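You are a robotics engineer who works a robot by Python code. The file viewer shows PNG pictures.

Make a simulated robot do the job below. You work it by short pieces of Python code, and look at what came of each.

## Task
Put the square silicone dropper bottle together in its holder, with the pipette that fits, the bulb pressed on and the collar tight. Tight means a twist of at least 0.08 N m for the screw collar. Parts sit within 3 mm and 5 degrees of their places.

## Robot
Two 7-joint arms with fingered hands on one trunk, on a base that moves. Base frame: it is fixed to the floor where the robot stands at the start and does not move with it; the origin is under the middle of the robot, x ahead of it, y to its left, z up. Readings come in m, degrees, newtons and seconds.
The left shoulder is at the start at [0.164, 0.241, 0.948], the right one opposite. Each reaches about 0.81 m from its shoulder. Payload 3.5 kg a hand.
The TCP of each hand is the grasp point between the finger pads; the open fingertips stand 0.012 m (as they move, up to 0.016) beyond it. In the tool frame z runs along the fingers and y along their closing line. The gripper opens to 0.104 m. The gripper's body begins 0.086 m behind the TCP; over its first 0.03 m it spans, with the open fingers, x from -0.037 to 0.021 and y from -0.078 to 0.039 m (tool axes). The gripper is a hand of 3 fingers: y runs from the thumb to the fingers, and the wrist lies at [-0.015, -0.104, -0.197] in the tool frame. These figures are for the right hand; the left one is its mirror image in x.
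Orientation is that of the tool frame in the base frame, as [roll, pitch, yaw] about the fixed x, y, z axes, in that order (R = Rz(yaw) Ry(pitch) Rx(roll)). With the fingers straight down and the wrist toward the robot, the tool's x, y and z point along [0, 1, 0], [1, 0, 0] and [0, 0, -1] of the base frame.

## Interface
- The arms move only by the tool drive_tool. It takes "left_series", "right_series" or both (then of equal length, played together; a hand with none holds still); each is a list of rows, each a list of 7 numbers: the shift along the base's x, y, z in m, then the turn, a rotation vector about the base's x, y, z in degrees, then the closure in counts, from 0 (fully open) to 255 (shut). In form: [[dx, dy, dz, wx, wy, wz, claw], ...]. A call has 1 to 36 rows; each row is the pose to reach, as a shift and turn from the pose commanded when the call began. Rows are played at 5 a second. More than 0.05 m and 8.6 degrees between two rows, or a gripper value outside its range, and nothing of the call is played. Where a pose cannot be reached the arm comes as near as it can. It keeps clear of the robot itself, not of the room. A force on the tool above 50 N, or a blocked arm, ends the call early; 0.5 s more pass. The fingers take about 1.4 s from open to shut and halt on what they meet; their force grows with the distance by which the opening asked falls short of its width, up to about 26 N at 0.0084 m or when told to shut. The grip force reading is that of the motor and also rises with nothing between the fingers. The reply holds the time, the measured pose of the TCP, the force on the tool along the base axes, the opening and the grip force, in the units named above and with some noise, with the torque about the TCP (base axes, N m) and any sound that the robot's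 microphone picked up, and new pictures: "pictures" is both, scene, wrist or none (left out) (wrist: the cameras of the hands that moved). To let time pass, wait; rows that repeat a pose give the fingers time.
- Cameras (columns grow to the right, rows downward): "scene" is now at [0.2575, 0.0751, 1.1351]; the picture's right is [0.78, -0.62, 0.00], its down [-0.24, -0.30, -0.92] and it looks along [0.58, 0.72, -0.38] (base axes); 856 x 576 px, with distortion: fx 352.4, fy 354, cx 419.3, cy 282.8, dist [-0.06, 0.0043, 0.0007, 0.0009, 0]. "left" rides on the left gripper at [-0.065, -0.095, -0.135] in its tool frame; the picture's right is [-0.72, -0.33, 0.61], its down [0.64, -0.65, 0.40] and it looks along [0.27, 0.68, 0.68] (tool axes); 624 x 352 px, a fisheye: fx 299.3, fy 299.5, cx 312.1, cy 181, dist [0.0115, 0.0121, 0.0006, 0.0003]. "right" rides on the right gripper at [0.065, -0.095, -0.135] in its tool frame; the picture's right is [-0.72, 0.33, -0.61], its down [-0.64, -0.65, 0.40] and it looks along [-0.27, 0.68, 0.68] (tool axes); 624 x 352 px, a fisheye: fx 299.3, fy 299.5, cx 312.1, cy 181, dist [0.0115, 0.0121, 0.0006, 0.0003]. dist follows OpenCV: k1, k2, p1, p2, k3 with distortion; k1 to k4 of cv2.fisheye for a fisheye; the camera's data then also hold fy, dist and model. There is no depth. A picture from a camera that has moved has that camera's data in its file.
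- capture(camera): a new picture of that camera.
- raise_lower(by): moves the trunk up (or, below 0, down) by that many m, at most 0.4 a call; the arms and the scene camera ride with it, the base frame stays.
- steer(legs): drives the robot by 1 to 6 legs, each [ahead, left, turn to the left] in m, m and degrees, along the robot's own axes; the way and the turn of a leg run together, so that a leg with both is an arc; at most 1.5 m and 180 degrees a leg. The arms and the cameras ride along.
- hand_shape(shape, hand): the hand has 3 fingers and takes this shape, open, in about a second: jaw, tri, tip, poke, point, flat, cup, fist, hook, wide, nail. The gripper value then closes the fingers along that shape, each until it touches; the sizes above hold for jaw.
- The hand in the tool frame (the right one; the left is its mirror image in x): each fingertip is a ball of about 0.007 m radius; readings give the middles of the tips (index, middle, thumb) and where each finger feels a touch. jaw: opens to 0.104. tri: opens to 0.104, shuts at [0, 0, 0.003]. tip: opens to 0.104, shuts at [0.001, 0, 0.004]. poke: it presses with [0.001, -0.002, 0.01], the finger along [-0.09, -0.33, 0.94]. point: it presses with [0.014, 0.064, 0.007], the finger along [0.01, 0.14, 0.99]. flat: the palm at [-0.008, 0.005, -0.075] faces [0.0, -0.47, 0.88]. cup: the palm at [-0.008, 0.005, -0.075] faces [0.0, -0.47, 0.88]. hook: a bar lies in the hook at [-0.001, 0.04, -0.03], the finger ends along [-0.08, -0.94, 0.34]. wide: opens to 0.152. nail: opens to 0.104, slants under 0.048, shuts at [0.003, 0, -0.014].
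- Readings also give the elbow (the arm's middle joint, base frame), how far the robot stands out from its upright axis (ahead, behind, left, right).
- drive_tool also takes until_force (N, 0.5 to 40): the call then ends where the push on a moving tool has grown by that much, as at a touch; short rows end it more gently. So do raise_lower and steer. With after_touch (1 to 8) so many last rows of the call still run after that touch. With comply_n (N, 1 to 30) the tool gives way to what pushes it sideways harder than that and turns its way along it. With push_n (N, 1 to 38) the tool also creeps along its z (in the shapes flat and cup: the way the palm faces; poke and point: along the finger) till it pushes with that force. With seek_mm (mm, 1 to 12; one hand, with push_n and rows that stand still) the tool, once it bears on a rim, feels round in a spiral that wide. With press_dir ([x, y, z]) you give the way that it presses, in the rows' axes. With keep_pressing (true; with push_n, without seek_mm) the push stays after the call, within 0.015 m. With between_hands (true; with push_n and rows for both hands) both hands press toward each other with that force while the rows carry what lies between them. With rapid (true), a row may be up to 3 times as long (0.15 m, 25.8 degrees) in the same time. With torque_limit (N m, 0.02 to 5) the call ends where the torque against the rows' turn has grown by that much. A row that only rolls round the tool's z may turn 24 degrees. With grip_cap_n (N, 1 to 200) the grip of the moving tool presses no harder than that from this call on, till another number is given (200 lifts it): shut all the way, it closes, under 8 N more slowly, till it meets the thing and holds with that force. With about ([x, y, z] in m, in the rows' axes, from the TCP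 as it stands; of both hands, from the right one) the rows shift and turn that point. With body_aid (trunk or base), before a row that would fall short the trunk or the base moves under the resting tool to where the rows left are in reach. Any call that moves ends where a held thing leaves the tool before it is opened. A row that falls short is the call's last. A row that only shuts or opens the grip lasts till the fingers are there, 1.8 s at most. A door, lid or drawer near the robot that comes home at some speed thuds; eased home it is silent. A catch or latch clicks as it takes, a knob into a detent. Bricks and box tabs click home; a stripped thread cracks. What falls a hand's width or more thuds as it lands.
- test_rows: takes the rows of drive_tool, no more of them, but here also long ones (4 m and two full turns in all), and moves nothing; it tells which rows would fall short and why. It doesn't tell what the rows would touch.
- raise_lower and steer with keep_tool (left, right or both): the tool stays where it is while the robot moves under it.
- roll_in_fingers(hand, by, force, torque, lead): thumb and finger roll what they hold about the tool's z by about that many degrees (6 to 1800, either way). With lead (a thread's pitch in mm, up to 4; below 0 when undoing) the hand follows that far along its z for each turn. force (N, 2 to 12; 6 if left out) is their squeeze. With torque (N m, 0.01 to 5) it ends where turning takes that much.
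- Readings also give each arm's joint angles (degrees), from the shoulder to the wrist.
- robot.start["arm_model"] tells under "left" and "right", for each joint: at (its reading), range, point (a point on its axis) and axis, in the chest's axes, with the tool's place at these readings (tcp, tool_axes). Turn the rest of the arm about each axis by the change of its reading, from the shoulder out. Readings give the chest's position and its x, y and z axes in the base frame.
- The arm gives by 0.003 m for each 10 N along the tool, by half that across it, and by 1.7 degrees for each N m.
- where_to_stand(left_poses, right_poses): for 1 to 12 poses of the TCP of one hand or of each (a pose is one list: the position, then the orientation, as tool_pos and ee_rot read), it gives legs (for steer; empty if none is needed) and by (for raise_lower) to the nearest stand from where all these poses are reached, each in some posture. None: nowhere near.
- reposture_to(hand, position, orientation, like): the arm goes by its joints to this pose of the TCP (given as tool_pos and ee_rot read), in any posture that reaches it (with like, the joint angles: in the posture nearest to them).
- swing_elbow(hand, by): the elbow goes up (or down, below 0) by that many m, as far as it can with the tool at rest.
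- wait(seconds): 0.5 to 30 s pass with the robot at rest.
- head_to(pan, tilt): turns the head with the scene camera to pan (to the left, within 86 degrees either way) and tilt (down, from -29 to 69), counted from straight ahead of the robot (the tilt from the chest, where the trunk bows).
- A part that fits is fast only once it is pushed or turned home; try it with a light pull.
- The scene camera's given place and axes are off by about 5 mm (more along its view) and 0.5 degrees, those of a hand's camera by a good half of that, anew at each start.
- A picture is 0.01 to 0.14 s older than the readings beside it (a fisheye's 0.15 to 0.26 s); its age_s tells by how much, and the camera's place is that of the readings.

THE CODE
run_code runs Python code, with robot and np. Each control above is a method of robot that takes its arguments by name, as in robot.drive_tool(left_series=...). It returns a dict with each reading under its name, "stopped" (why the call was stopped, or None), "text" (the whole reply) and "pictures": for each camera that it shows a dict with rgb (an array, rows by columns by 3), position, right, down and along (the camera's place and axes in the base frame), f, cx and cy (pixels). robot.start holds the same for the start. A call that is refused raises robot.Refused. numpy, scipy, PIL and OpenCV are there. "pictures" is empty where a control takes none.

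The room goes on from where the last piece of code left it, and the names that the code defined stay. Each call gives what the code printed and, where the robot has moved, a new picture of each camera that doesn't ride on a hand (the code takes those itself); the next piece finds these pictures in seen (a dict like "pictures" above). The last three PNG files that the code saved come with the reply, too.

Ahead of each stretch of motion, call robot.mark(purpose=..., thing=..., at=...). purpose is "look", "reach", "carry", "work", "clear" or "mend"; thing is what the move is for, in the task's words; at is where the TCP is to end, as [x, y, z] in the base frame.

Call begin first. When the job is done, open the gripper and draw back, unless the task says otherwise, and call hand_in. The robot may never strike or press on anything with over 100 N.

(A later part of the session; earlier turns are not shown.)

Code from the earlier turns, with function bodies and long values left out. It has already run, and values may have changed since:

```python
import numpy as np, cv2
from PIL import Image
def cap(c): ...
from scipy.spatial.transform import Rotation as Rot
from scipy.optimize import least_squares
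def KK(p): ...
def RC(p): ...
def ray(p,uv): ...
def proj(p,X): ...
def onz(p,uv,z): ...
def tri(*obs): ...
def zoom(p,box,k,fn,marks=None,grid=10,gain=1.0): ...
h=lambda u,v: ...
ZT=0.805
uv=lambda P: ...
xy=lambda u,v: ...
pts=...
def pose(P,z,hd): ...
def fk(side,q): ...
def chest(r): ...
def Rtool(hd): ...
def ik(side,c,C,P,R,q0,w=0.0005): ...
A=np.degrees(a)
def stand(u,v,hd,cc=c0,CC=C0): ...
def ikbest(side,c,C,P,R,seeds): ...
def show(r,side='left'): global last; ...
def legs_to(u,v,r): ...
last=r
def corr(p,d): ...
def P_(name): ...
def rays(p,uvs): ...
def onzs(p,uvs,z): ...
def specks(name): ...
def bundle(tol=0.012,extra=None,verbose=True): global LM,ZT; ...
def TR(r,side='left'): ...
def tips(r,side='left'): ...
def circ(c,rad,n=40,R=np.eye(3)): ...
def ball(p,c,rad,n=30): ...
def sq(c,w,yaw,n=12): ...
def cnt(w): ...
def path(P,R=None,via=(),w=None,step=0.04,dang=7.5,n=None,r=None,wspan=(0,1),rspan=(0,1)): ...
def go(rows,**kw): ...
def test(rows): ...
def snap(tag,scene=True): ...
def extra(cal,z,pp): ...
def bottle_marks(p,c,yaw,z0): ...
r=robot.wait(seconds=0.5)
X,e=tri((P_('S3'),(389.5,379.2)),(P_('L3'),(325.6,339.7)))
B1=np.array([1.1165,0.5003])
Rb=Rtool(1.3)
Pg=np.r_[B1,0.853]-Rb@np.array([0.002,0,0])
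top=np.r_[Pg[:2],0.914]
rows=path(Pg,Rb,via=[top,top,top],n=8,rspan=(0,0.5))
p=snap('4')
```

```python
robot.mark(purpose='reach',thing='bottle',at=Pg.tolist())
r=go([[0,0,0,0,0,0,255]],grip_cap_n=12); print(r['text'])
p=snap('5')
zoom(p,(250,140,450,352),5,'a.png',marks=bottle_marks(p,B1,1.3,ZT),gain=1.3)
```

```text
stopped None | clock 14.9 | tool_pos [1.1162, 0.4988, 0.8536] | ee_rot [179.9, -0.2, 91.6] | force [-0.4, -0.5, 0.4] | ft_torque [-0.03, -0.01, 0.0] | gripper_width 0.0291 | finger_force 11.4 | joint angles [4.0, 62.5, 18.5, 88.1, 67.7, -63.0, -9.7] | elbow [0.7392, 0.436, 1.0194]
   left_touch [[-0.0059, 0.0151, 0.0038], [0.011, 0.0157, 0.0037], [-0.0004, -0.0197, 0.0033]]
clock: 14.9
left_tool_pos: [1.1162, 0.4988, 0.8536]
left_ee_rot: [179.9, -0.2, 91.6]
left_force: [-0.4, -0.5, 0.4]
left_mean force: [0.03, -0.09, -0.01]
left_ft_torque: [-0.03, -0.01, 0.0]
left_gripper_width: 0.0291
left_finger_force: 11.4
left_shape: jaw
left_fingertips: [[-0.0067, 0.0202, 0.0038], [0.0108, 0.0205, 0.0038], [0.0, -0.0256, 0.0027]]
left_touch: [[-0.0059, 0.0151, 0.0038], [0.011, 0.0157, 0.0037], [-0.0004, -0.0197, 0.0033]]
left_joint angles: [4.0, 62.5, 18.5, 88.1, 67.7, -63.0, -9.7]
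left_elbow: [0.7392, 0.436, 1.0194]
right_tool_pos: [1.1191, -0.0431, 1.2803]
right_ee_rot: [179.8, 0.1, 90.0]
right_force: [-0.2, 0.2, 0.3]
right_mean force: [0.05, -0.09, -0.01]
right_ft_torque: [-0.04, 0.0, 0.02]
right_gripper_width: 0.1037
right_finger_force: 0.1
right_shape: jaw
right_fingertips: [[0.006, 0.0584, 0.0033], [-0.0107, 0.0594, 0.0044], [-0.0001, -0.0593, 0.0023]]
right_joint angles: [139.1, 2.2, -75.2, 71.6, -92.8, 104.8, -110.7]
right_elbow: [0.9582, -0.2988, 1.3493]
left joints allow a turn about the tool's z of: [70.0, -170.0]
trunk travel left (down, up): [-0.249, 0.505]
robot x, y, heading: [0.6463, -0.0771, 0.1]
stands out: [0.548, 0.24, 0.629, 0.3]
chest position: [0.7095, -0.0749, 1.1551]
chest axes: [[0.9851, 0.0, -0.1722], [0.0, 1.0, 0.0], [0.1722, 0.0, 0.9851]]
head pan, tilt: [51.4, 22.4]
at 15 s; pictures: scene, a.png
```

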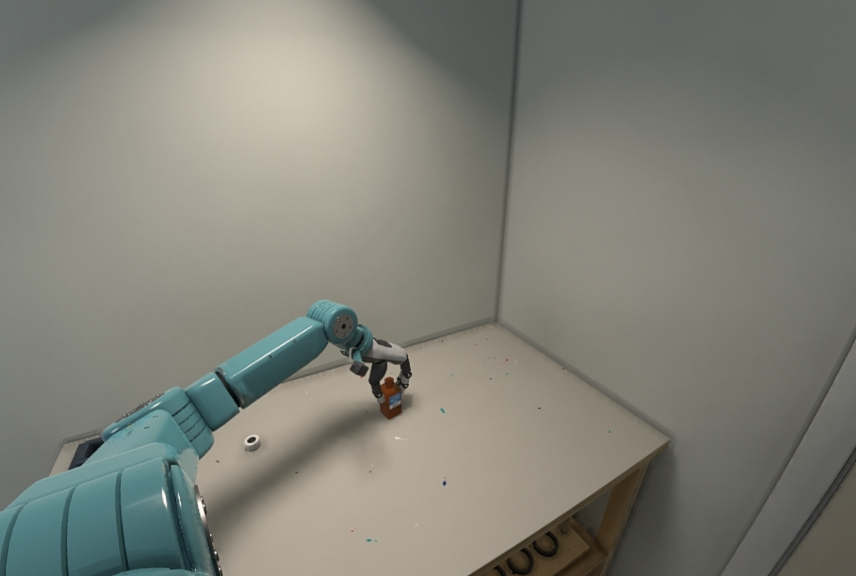

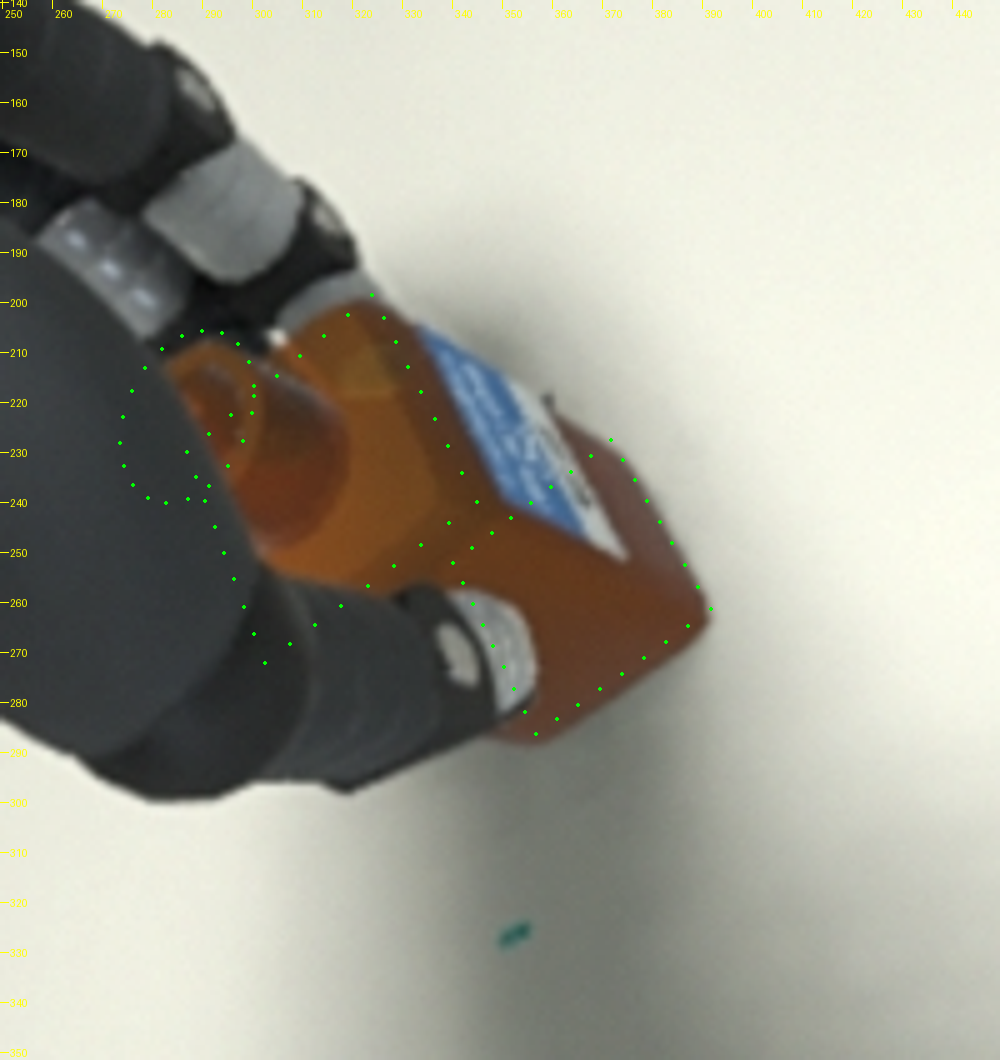

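```python
zoom(P_('S1'),(365,325,525,380),11,'a.png',gain=1.5)
zoom(P_('S1'),(470,355,550,450),10,'b.png',gain=1.2)
zoom(P_('S1'),(200,480,460,576),6,'c.png',gain=2.0,grid=20)
print(P_('S2')['position'],last['robot x, y, heading'])
```

```text
[0.7989 0.003  1.3402] [0.6463, -0.0771, 0.1]
at 15 s; pictures: a.png, b.png, c.png
```

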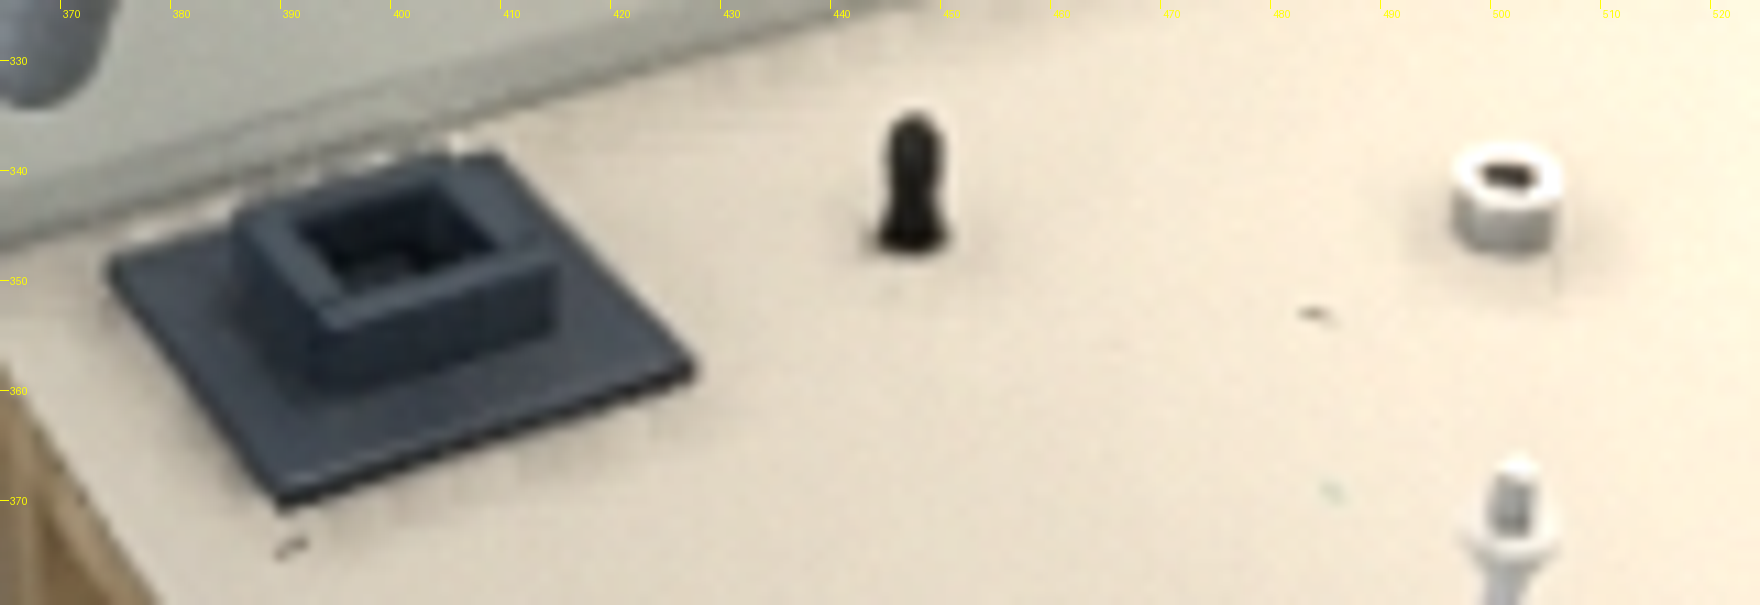

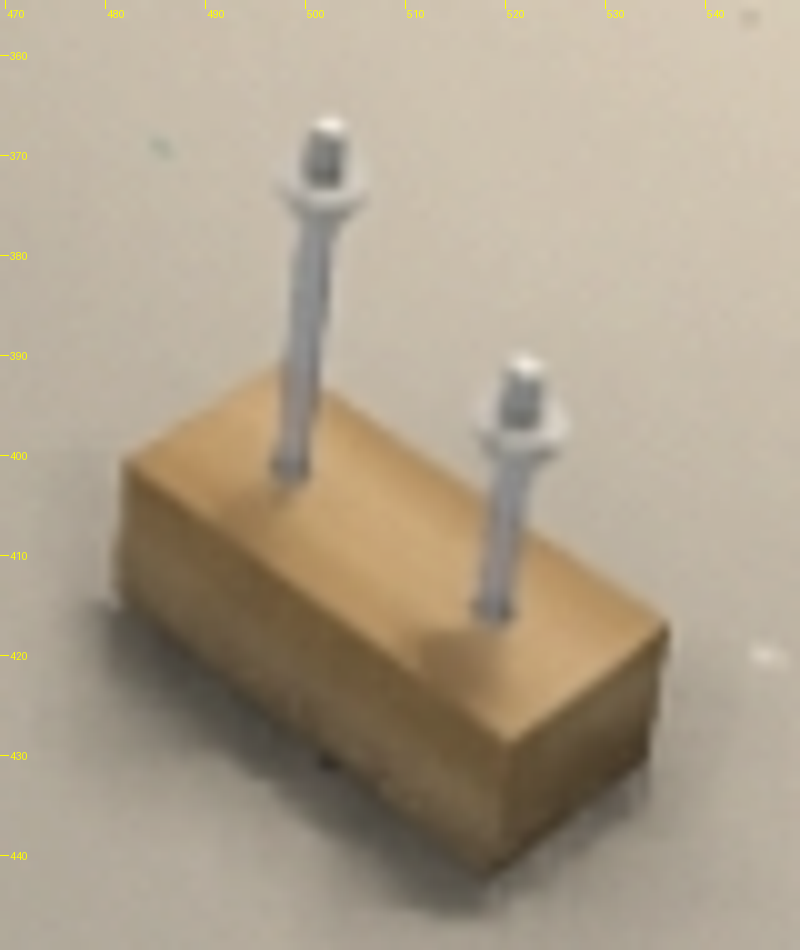

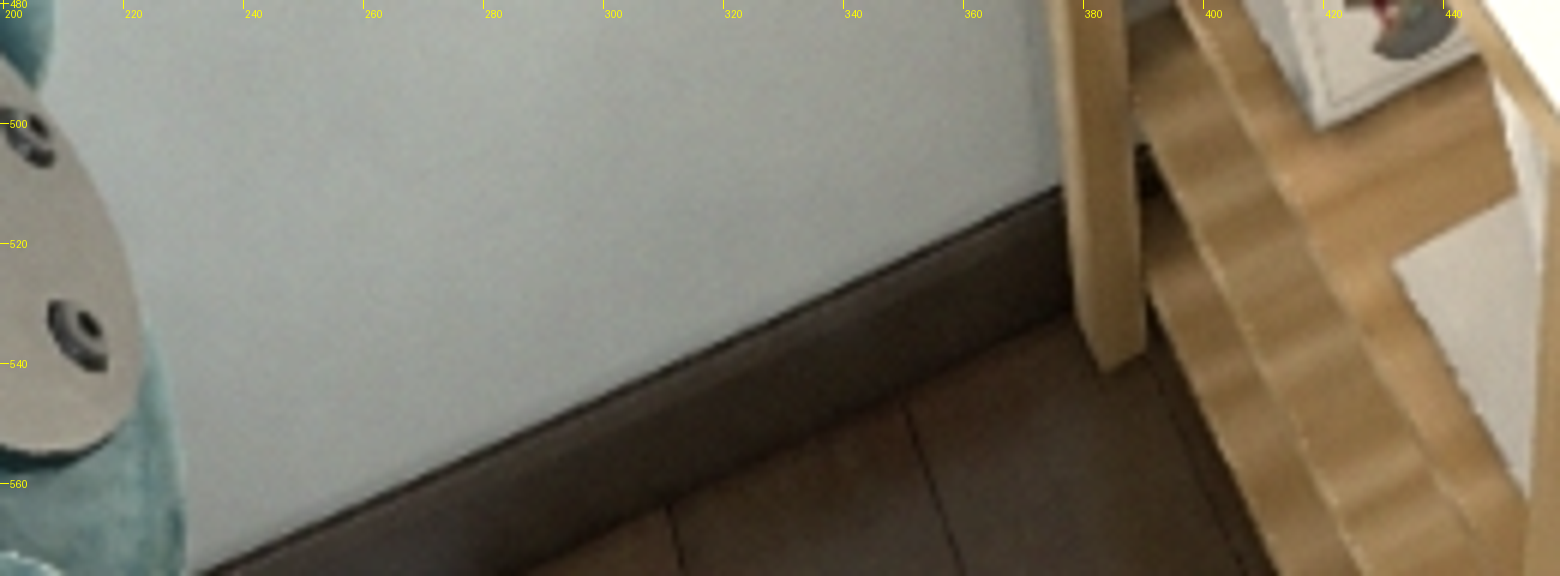

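```python
s0,s1,s2=P_('S0'),P_('S1'),P_('S2')
def pr(n,X,e=None): print(n,X,'uv',uv(X),e or '')
for n,a0,a1 in [('blk tl',(342.6,281.6),(385.8,344.3)),('blk near',(350.2,290),(395,354.2)),('blk right',(375.6,285.3),(415.2,347.4)),
   ('plate near',(343.2,308.4),(390.2,371.2)),('plate r',(390.6,297.6),(428,358.8)),('bulb top',(416,273.4),(447.6,334.8)),('collar top',(479.7,280),(501.6,340.5)),
   ('long top',(468.8,281.8),(502.5,367)),('short top',(492.8,308.6),(522.2,391)),('long hole',(466.7,330.3),(498.6,401.8)),('short hole',(490.2,344.2),(518.8,416)),
   ('long fl',(468.5,289.7),(501.7,373)),('short fl',(492.4,317),(521.6,397))]:
    pr(n,*tri((s0,a0),(s1,a1)))
pr('collar',*tri((s0,(479.7,280)),(s1,(501.6,340.5)),(s2,(251.1,439.4))))
pr('bulb foot',onz(s1,(447.4,345.7),ZT))
for px in [(310.6,563.5),(350,546.3)]: pr('skirting',onz(s1,px,0))
for px in [(365,346.7),(420,332.6)]: pr('back edge',onz(s1,px,ZT))
pr('near corner',onz(s0,h(846,935),ZT)); pr('fr',onz(s2,(670,439.5),ZT))
```

```text
blk tl [0.5843 0.7652 0.8292] uv [0.0634 0.4981] [[-0.3, 0.2], [0.2, -0.2]]
blk near [0.5745 0.7099 0.8303] uv [0.0639 0.442 ] [[0.0, -0.0], [-0.0, 0.0]]
blk right [0.638  0.7083 0.8247] uv [0.1266 0.452 ] [[0.3, -0.2], [-0.2, 0.2]]
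plate near [0.5442 0.6893 0.8041] uv [0.0379 0.4162] [[-0.0, 0.0], [0.0, -0.0]]
plate r [0.651  0.6703 0.8037] uv [0.1463 0.417 ] [[0.1, -0.0], [-0.0, 0.0]]
bulb top [0.7394 0.6908 0.8327] uv [0.2295 0.4533] [[0.1, -0.0], [-0.0, 0.0]]
collar top [0.851  0.5904 0.8176] uv [0.3576 0.3749] [[-0.1, 0.0], [0.1, -0.0]]
long top [0.6328 0.423  0.9239] uv [0.1736 0.1705] [[0.1, -0.1], [-0.1, 0.0]]
short top [0.6324 0.3726 0.8974] uv [0.1824 0.1209] [[0.1, -0.0], [-0.1, 0.0]]
long hole [0.632  0.4225 0.8386] uv [0.1729 0.1699] [[-0.2, 0.1], [0.2, -0.1]]
short hole [0.6321 0.3721 0.8367] uv [0.1822 0.1203] [[-0.0, 0.0], [0.0, -0.0]]
long fl [0.631  0.4217 0.9114] uv [0.1721 0.1689] [[-0.1, 0.0], [0.1, -0.0]]
short fl [0.6318 0.3717 0.884 ] uv [0.1819 0.1199] [[0.1, -0.0], [-0.0, 0.0]]
collar [0.8533 0.592  0.8161] uv [0.3595 0.377 ] [[-0.0, 0.2], [0.1, -0.1], [-0.1, -0.1]]
bulb foot [0.7366 0.6875 0.8003] uv [0.2274 0.4495] 
skirting [0.2913 0.8755 0.    ] uv [-0.2448  0.5531] 
skirting [0.4288 0.8425 0.    ] uv [-0.1035  0.5458] 
back edge [0.5559 0.8307 0.8003] uv [0.0236 0.5574] 
back edge [0.7227 0.7919 0.8003] uv [0.1946 0.5497] 
near corner [0.4312 0.2914 0.8003] uv [-0.0006  0.0043] 
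fr [1.4865 0.0828 0.8003] uv [ 1.075  -0.0082]
at 15 s; pictures: none, as the robot has not moved
```

```python
pts.update(hold=np.array([0.608,0.735,0.826]),bulb=np.array([0.737,0.688,0.8]),collar=np.array([0.8533,0.592,0.8]),pip=np.array([0.6322,0.3722,0.897]))
c2=np.array([0.063,0,1.155]); C2=chest(last)[1]
seeds=[np.array([20,70,0,80,60,-60,10.])]
for st in [(-0.22,-0.2,10.6),(-0.2,-0.22,10.6),(-0.19,-0.24,20)]:
    c,C=stand(*st,c2,C2); print('stand',st,'shoulder',uv(C@np.array([0.02,0.2405,0])+c).round(2))
    q=last['left_joint angles']
    for n,z,hd in [('hold',0.92,90),('hold',0.86,90),('pip',0.89,10),('pip',0.98,10),('hold',0.99,45),('hold',0.905,45),('bulb',0.825,45),('collar',0.812,35)]:
        q,e,J,m=ik('left',c,C,[*pts[n][:2],z],Rtool(hd+A),q)
        print('  ',n,z,hd,'err %.2f margin %.0f'%(e,m),q.round(0),'elbow',uv(J[3]).round(2),J[3][2].round(2))
```

```text
stand (-0.22, -0.2, 10.6) shoulder [-0.18  0.05]
   hold 0.92 90 err 0.00 margin 11 [  19.   66.    6.  102.   30. -104.   77.] elbow [-0.19  0.33] 1.04
   hold 0.86 90 err 0.00 margin 18 [ 14.  62.   4.  99.  26. -97.  79.] elbow [-0.2   0.32] 1.01
   pip 0.89 10 err 0.00 margin 9 [ 33.  47. -26. 135.  32. -96.  47.] elbow [-0.11  0.28] 0.96
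   pip 0.98 10 err 0.00 margin 4 [  49.   44.  -22.  136.   45. -111.   48.] elbow [-0.06  0.28] 0.99
   hold 0.99 45 err 0.00 margin 13 [  22.   54.   34.  103.   38. -102.   16.] elbow [-0.17  0.31] 1.0
   hold 0.905 45 err 0.00 margin 24 [ 13.  45.  35. 102.  33. -91.  13.] elbow [-0.19  0.28] 0.95
   bulb 0.825 45 err 0.00 margin 39 [ 35.  34.  12.  79.  16. -76.  16.] elbow [-0.09  0.25] 0.94
   collar 0.812 35 err 0.00 margin 46 [ 57.  23.  -0.  52.   9. -65.  11.] elbow [0.02 0.21] 0.98
stand (-0.2, -0.22, 10.6) shoulder [-0.16  0.03]
   hold 0.92 90 err 0.00 margin 18 [  6.  74.  13. 101.  38. -97.  80.] elbow [-0.19  0.32] 1.07
   hold 0.86 90 err 0.00 margin 25 [  5.  69.   8.  98.  33. -90.  82.] elbow [-0.2   0.31] 1.04
   pip 0.89 10 err 0.00 margin 6 [ 28.  55. -23. 138.  36. -90.  49.] elbow [-0.13  0.28] 0.99
   pip 0.98 10 err 0.00 margin 5 [  46.   53.  -20.  139.   51. -106.   50.] elbow [-0.07  0.29] 1.01
   hold 0.99 45 err 0.00 margin 16 [ 18.  56.  39. 100.  41. -99.  13.] elbow [-0.17  0.3 ] 1.0
   hold 0.905 45 err 0.00 margin 26 [ 10.  47.  40. 100.  36. -89.  10.] elbow [-0.18  0.26] 0.96
   bulb 0.825 45 err 0.00 margin 40 [ 33.  37.  15.  78.  19. -75.  14.] elbow [-0.08  0.24] 0.95
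   collar 0.812 35 err 0.00 margin 49 [ 54.  26.   1.  55.  12. -66.   9.] elbow [0.02 0.2 ] 0.98
stand (-0.19, -0.24, 20) shoulder [-0.19  0.01]
   hold 0.92 90 err 0.00 margin 13 [  41.   54.   -8.   91.   20. -102.   64.] elbow [-0.17  0.28] 1.01
   hold 0.86 90 err 0.00 margin 21 [ 35.  52.  -8.  88.  18. -94.  67.] elbow [-0.18  0.27] 0.99
   pip 0.89 10 err 0.00 margin 14 [ 38.  43. -30. 130.  35. -92.  38.] elbow [-0.14  0.24] 0.96
   pip 0.98 10 err 0.00 margin 8 [  53.   40.  -26.  131.   46. -107.   40.] elbow [-0.09  0.25] 0.99
   hold 0.99 45 err 0.00 margin 26 [ 37.  63.   7.  92.  48. -89.  19.] elbow [-0.2  0.3] 1.04
   hold 0.905 45 err 0.00 margin 36 [ 24.  57.  10.  91.  44. -79.  19.] elbow [-0.22  0.28] 1.0
   bulb 0.825 45 err 0.00 margin 47 [ 49.  37.  -9.  65.  25. -68.  18.] elbow [-0.09  0.24] 0.98
   collar 0.812 35 err 0.00 margin 28 [ 72.  20. -23.  30.  23. -53.  10.] elbow [0.02 0.19] 1.04
at 15 s; pictures: none, as the robot has not moved
```

```python
ims=[]
for n in('L0','R0','L1'):
    p=P_(n); mk=np.vstack([proj(p,circ([0,0,z],rad,60)) for z,rad in((0.1,0.24),(0.1,0.28),(0.1,0.32))])
    ims.append(np.array(zoom(p,(0,0,624,352),2,None,marks=mk,grid=0,gain=1.6)))
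Image.fromarray(np.vstack(ims[:2])).save('a.png')
Image.fromarray(ims[2]).save('b.png')
```

```text
at 15 s; pictures: a.png, b.png
```

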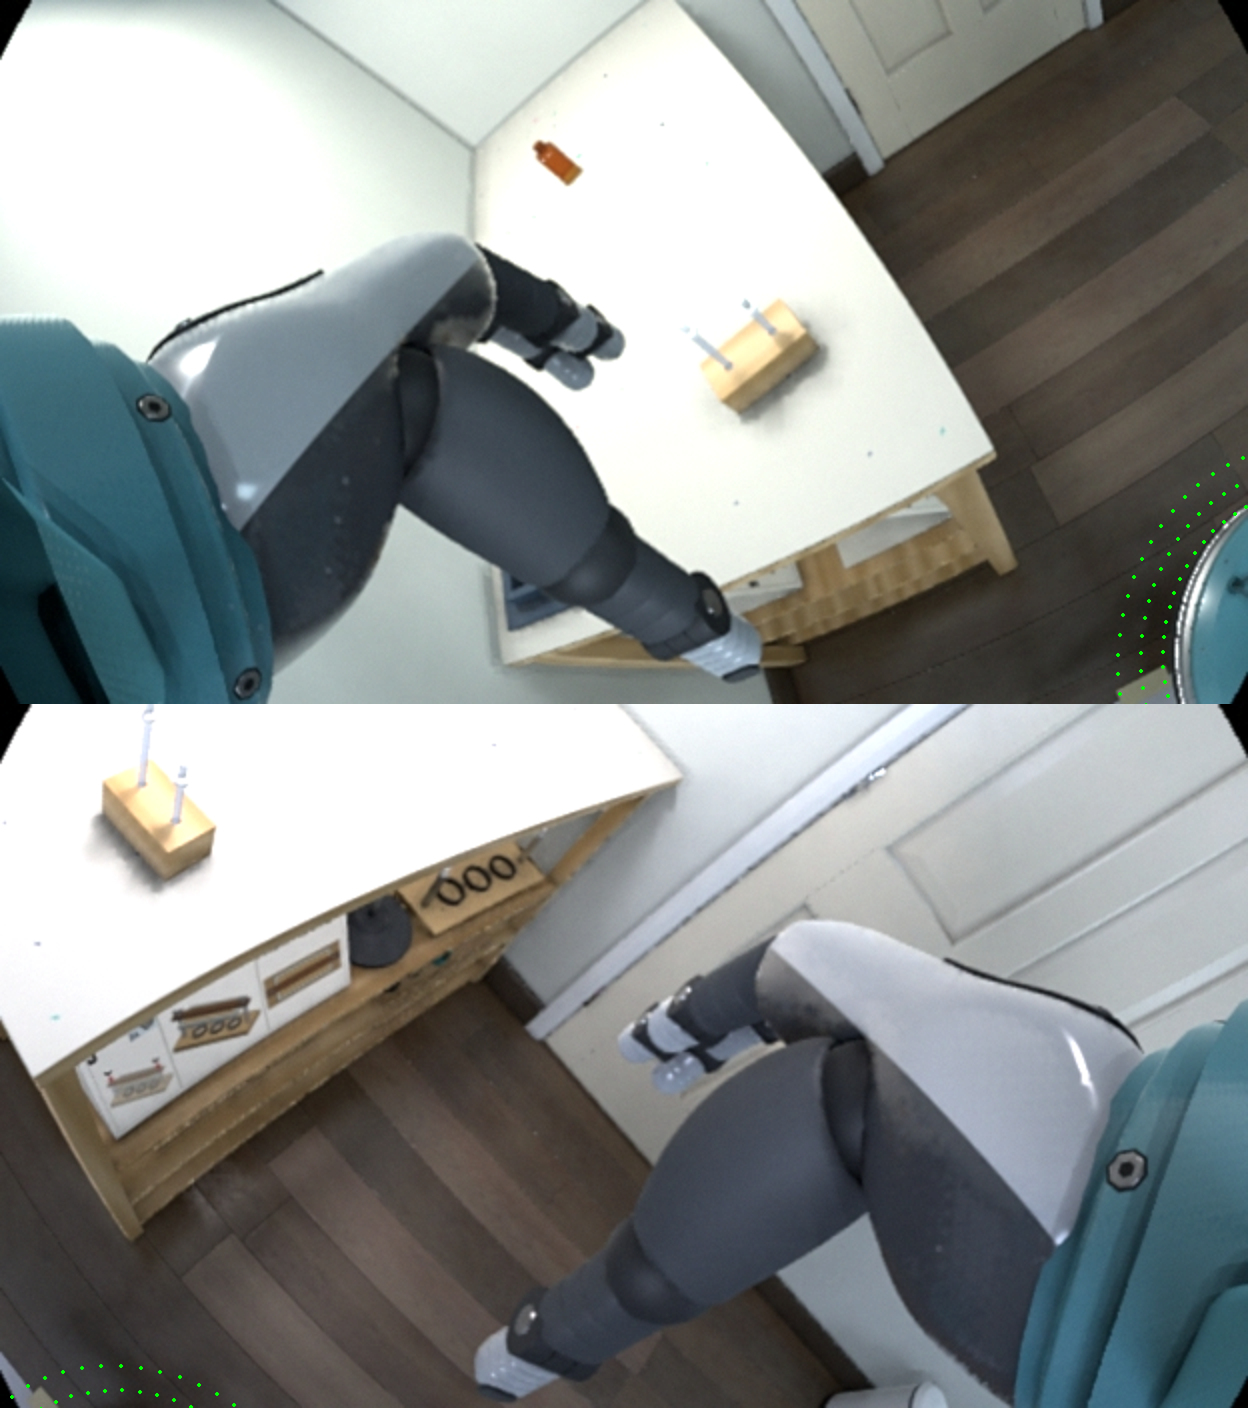

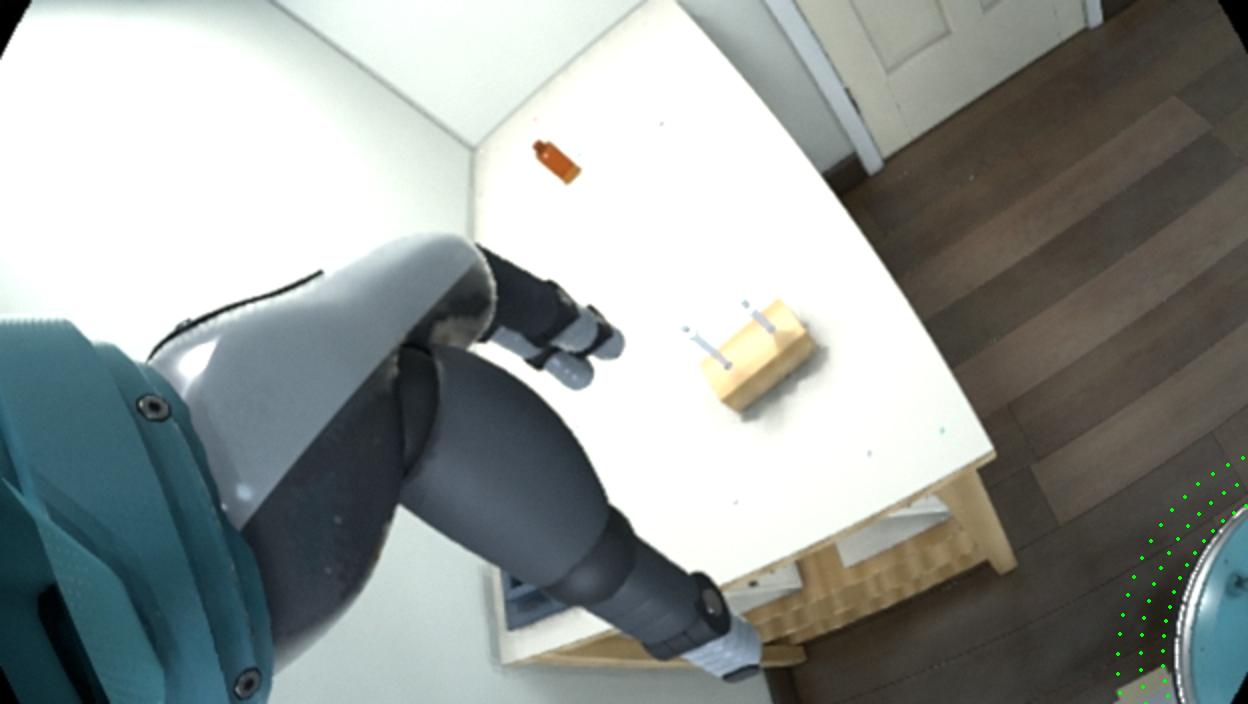

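```python
t5,R5=TR(last)
Pc=np.r_[xy(0.585,0.315),0.935]; Rh=Rtool(79.7)
rows=path(Pc,Rh,via=[t5+[0,0,0.07]],rspan=(0.1,1),n=16); test(rows)
print(np.abs(np.diff(np.array(rows)[:,5])).max())
robot.mark(purpose='carry',thing='bottle',at=[0.608,0.735,0.858])
go(rows); p=snap('6')
Image.fromarray(p['rgb']).resize((1248,704),Image.LANCZOS).save('l.png')
```

```text
16 rows: every row is in reach
6.8918056616074495
stopped None | clock 18.5 | tool_pos [1.064, 0.4898, 0.9352] | ee_rot [180.0, 0.1, 169.4] | force [0.2, -0.4, -0.6] | ft_torque [-0.01, 0.02, 0.03] | gripper_width 0.0286 | finger_force 11.8 | joint angles [16.7, 66.8, 7.5, 111.2, 32.7, -110.9, 82.4] | elbow [0.7727, 0.4456, 1.0392]
   left_touch [[-0.0046, 0.0149, 0.0044], [0.011, 0.0145, 0.0051], [0.0, -0.021, 0.0039]]
at 18 s; pictures: scene, l.png
```

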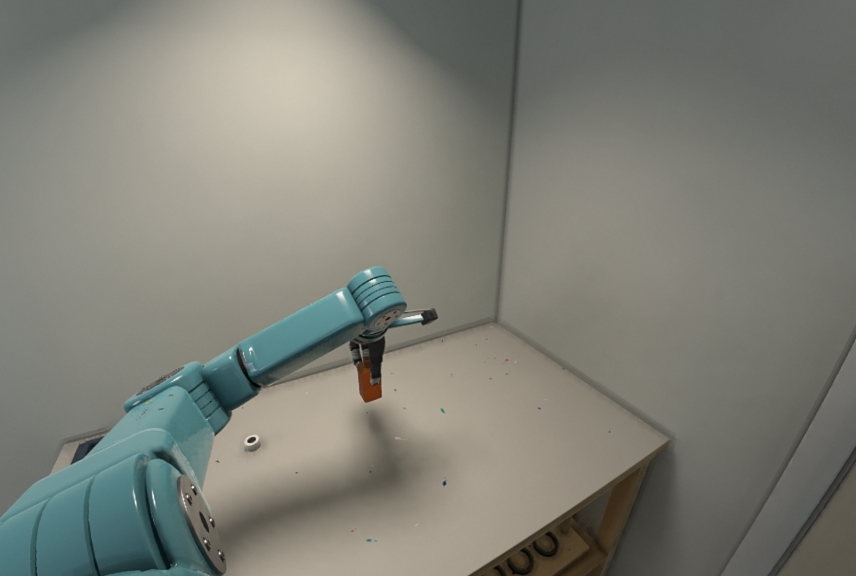

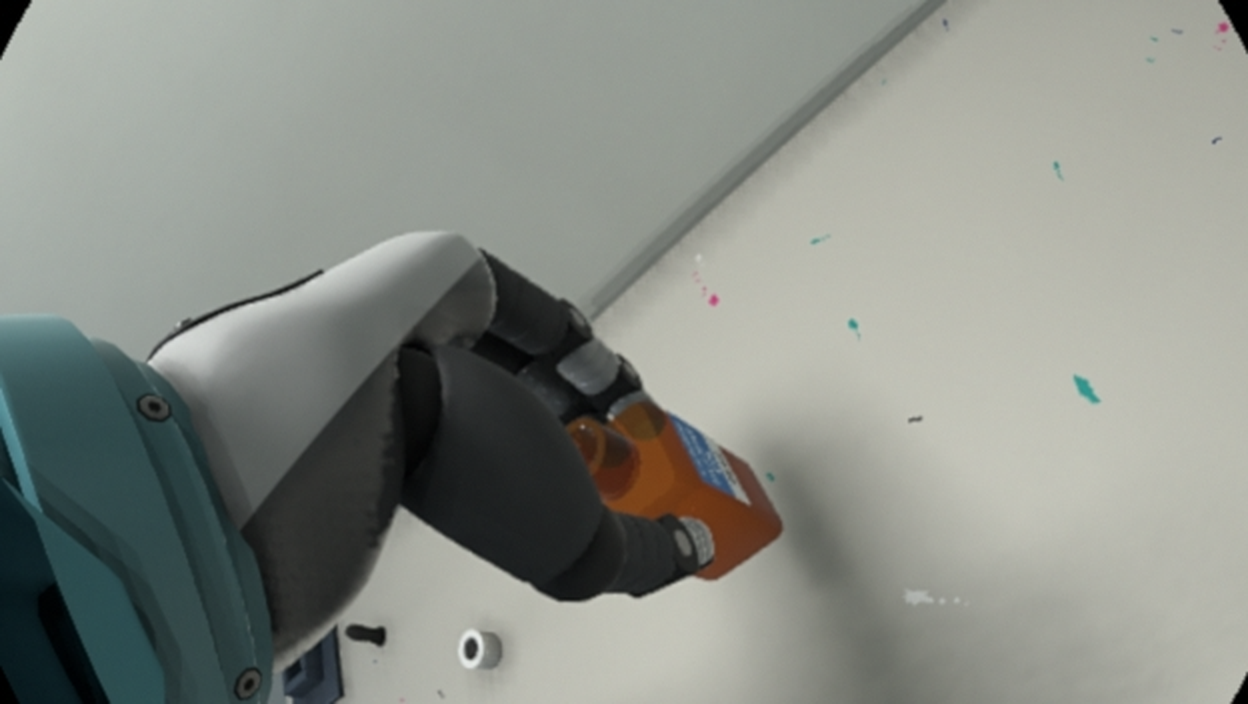

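```python
lg=legs_to(-0.195,-0.237,last); print(lg)
r=robot.steer(legs=[[*lg,0]]); show(r); print(r['robot x, y, heading'],uv(np.array(r['robot x, y, heading'])),uv(np.array(r['left_tool_pos'])))
p=snap('7')
Image.fromarray(p['rgb']).resize((1248,704),Image.LANCZOS).save('l.png')
bundle(0.008,extra)
```

```text
[-0.449981929600383, 0.16744840122616417]
stopped None | clock 21.6 | tool_pos [0.6125, 0.654, 0.9358] | ee_rot [180.0, 0.1, 169.3] | force [-0.3, 0.1, -1.0] | ft_torque [0.01, -0.04, 0.02] | gripper_width 0.0286 | finger_force 11.5 | joint angles [16.7, 66.7, 7.5, 111.2, 32.7, -110.9, 82.2] | elbow [0.3221, 0.6074, 1.0416]
[0.1957, 0.0902, -0.2] [-0.1954 -0.2364] [0.1115 0.394 ]
landmarks 32 {'S0': 11, 'L0': 7, 'R0': 4, 'S1': 14, 'L1': 5, 'S2': 17, 'L2': 9, 'R2': 6, 'L3': 8, 'S3': 13, 'L4': 11, 'S4': 15, 'L5': 11, 'S5': 15, 'L6': 10, 'S6': 15, 'L7': 3, 'S7': 17} med res 0.06 ZT 0.8014 +- 0.0006
S [-2.2  1.8  2.2] [-0.04  0.09  0.7 ] sd [0.6 0.7 0.7]
L [-0.8  0.3 -7.5] [-0.12 -0.09  0.47] sd [0.4 0.4 0.6]
R [ 2.8  2.  -0.9] [ 0.07  0.03 -0.06] sd [1.6 1.4 1.2]
at 22 s; pictures: scene, l.png
```

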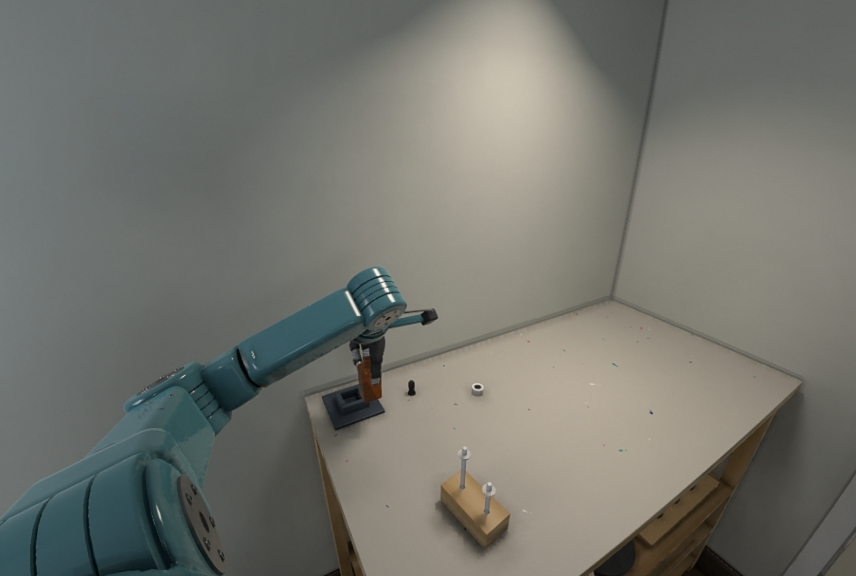

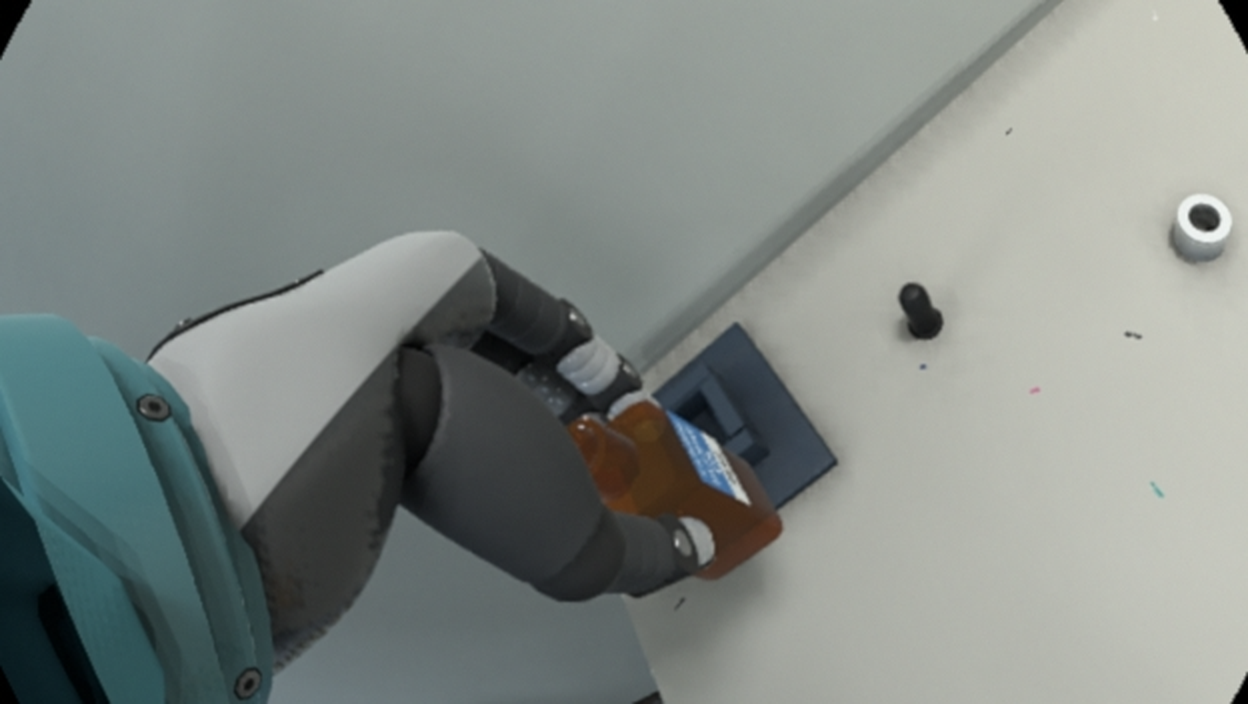

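```python
def avg(c,n=4):
    ps=[cap(c) for _ in range(n)]; q=dict(ps[-1]); q['rgb']=np.mean([x['rgb'] for x in ps],0).round().astype('uint8'); return q
l7=P_('L7'); s7=P_('S7')
zoom(l7,(315,150,430,295),8,'a.png',gain=2.0)
im1=zoom(l7,(436,130,486,180),16,None,gain=1.4); im2=zoom(l7,(574,90,624,140),16,None,gain=1.0)
Image.fromarray(np.hstack([im1,im2])).save('b.png')
zoom(s7,(315,370,425,435),14,'c.png',gain=2.0)
```

```text
at 22 s; pictures: a.png, b.png, c.png
```

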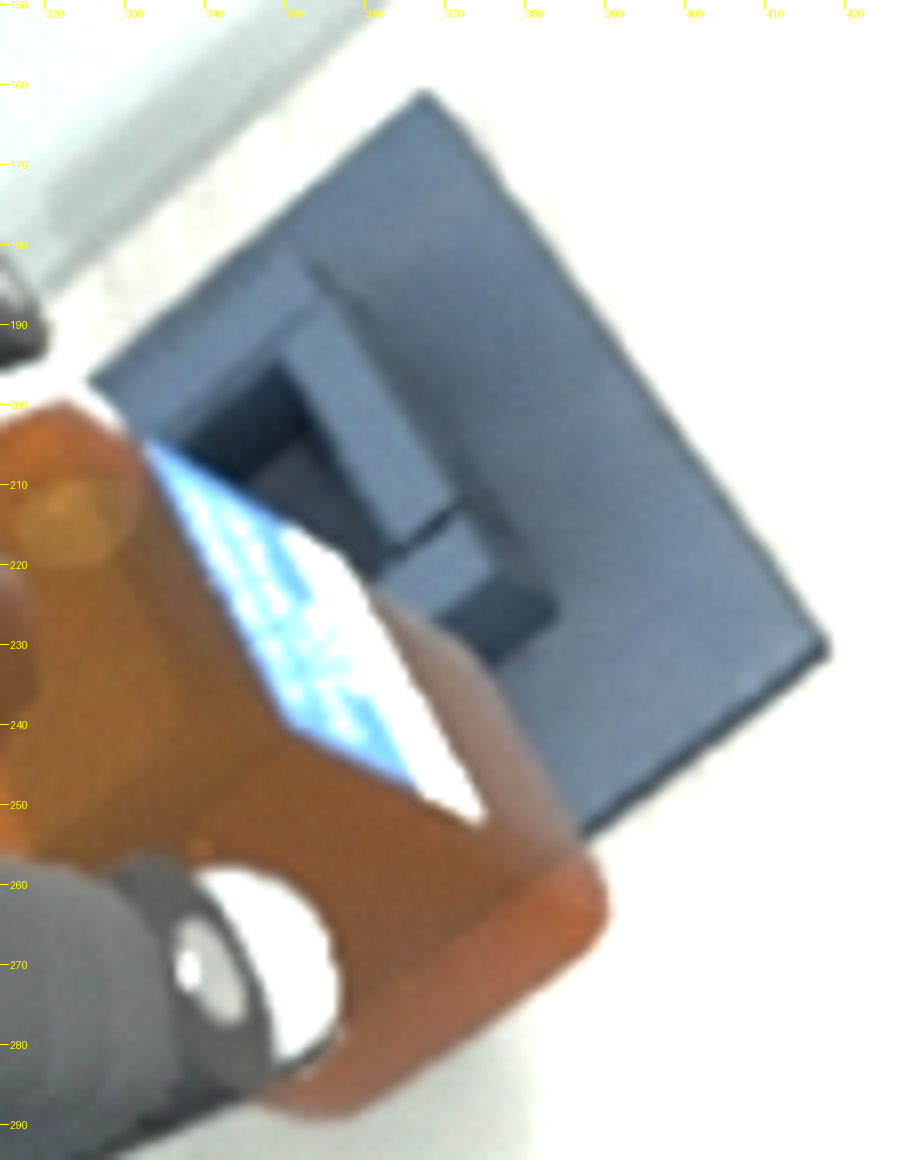

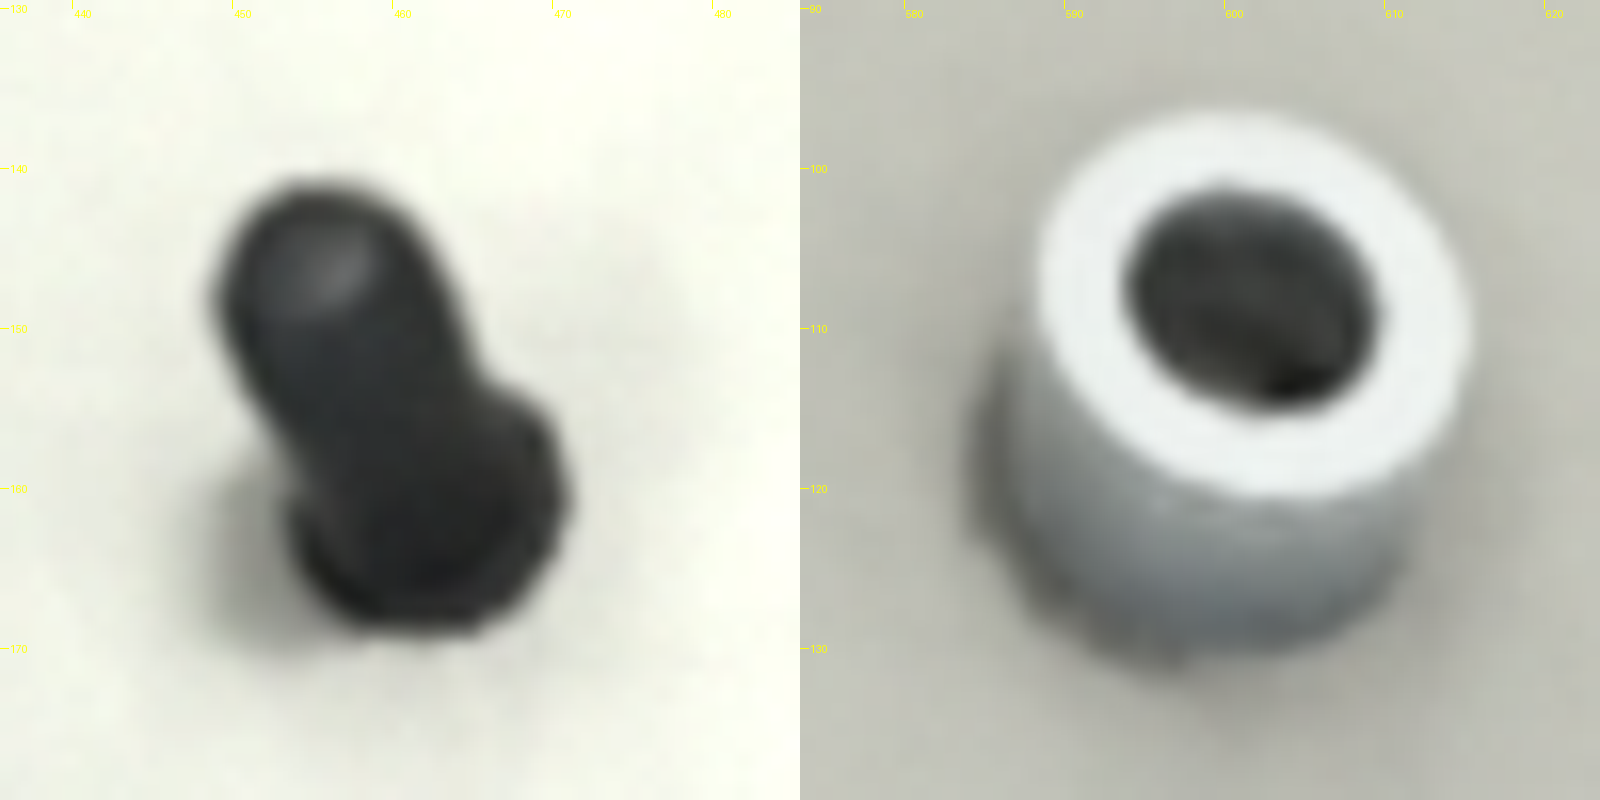

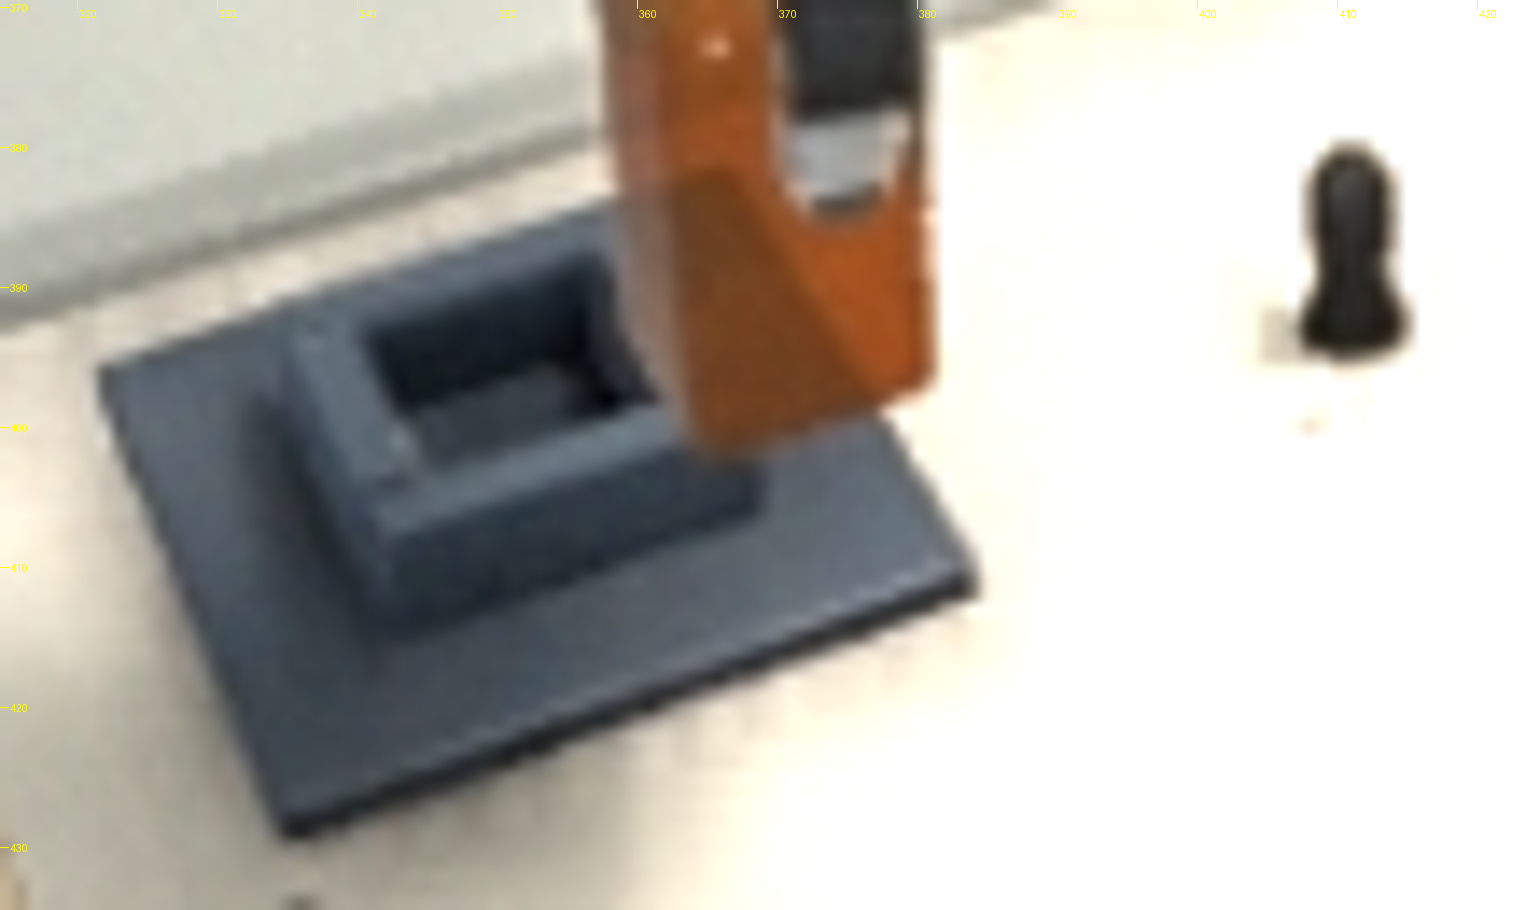

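```python
def HP(x,kind,sx,sy):
    cx,cy,yaw,W,tp,wi,wo,hh=x
    w,z={'pt':(W,tp),'pb':(W,0),'it':(wi,hh),'ib':(wi,tp),'ot':(wo,hh),'ob':(wo,tp)}[kind]
    return np.array([cx,cy,ZT+z])+Rot.from_euler('z',yaw,degrees=True).apply([sx*w,sy*w,0])
HO=[('L7','pt',1,1,(367.6,160.5),1),('L7','pt',1,-1,(417.4,229.3),1),('L7','pb',1,-1,(418.7,231.6),1),('L7','it',1,1,(349.6,192.8),.5),('L7','it',1,-1,(363.7,218.2),.5),
 ('L7','ot',1,-1,(376.8,220.3),.7),('L7','ob',1,-1,(384.7,226),1),('L7','ot',1,1,(350.6,179.3),.5),
 ('S7','pt',-1,1,(321.2,395.8),1),('S7','pt',-1,-1,(334.6,427.6),1),('S7','pb',-1,-1,(335,429.8),1),('S7','pt',1,-1,(384.2,410),1),('S7','pb',1,-1,(384.6,412),1),
 ('S7','it',-1,1,(340,392.2),.5),('S7','it',-1,-1,(344.6,403.4),.5),('S7','ot',-1,-1,(342.2,407.8),.5),('S7','ob',1,-1,(369,406.3),.5)]
def fh(x): return np.concatenate([(proj(P_(n),HP(x,k,sx,sy))-np.array(px))*w for n,k,sx,sy,px,w in HO])
sH=least_squares(fh,[0.608,0.735,-10,0.055,0.004,0.018,0.028,0.022],x_scale=[.001,.001,1,.001,.001,.001,.001,.001]); HX=sH.x; print(HX,sH.fun.reshape(-1,2).round(1).tolist())
# collar
def fitcirc(p,pp,z):
    X=onzs(p,pp,z)[:,:2]; s=least_squares(lambda x:np.linalg.norm(X-x[:2],axis=1)-x[2],np.r_[X.mean(0),0.01]); return s.x
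print('collar ctr',tri((l7,(601.8,108.3)),(s7,(477.3,386.3)),(P_('S2'),(251.1,439.4)),(P_('S1'),(501.6,340.5))))
for z in (0.816,0.818):
  print(z,'outer',fitcirc(l7,[(588.3,106),(600,96.3),(615.5,110),(604,120.6),(593,116),(610.5,100.6)],z),'hole',fitcirc(l7,[(593.6,107),(600,101),(609.8,109.3),(603,115.4),(596.3,112.6),(607,103.6)],z))
print('bulb flange',fitcirc(l7,[(453,162),(461,169.3),(470.9,160.5),(468,154.5),(468,166.7),(456,167.4)],ZT+0.001))
d1,d2=ray(l7,(449.3,151)),ray(l7,(462.8,144.8)); print('bulb body dia',np.arccos(d1@d2)*np.linalg.norm(np.array([0.737,0.688,0.826])-l7['position']))
print('bulb dome',tri((l7,(455.8,147.6)),(s7,(411,382.8))))
```

```text
[  0.6082   0.7368 -11.0641   0.0543   0.0067   0.0193   0.0293   0.0277] [[0.2, -0.2], [-0.6, -0.0], [0.3, -0.5], [-0.5, -0.1], [0.1, 0.3], [-0.5, -0.2], [0.5, 0.1], [0.5, 0.6], [0.2, -0.2], [-0.1, 0.1], [-0.2, 0.4], [0.1, -0.1], [-0.2, 0.3], [-0.1, 0.2], [0.2, -0.1], [-0.2, 0.0], [0.1, 0.1]]
collar ctr (array([0.851 , 0.5914, 0.8178]), [[-0.5, -0.0], [-0.0, 0.1], [-0.1, 0.0], [0.2, -0.1]])
0.816 outer [0.8528 0.5913 0.0136] hole [0.8527 0.5915 0.0081]
0.818 outer [0.8513 0.591  0.0135] hole [0.8513 0.5912 0.008 ]
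bulb flange [0.7336 0.6865 0.0095]
bulb body dia 0.0146250327879988
bulb dome (array([0.7339, 0.6865, 0.8295]), [[0.0, -0.0], [-0.0, -0.0]])
at 22 s; pictures: none, as the robot has not moved
```

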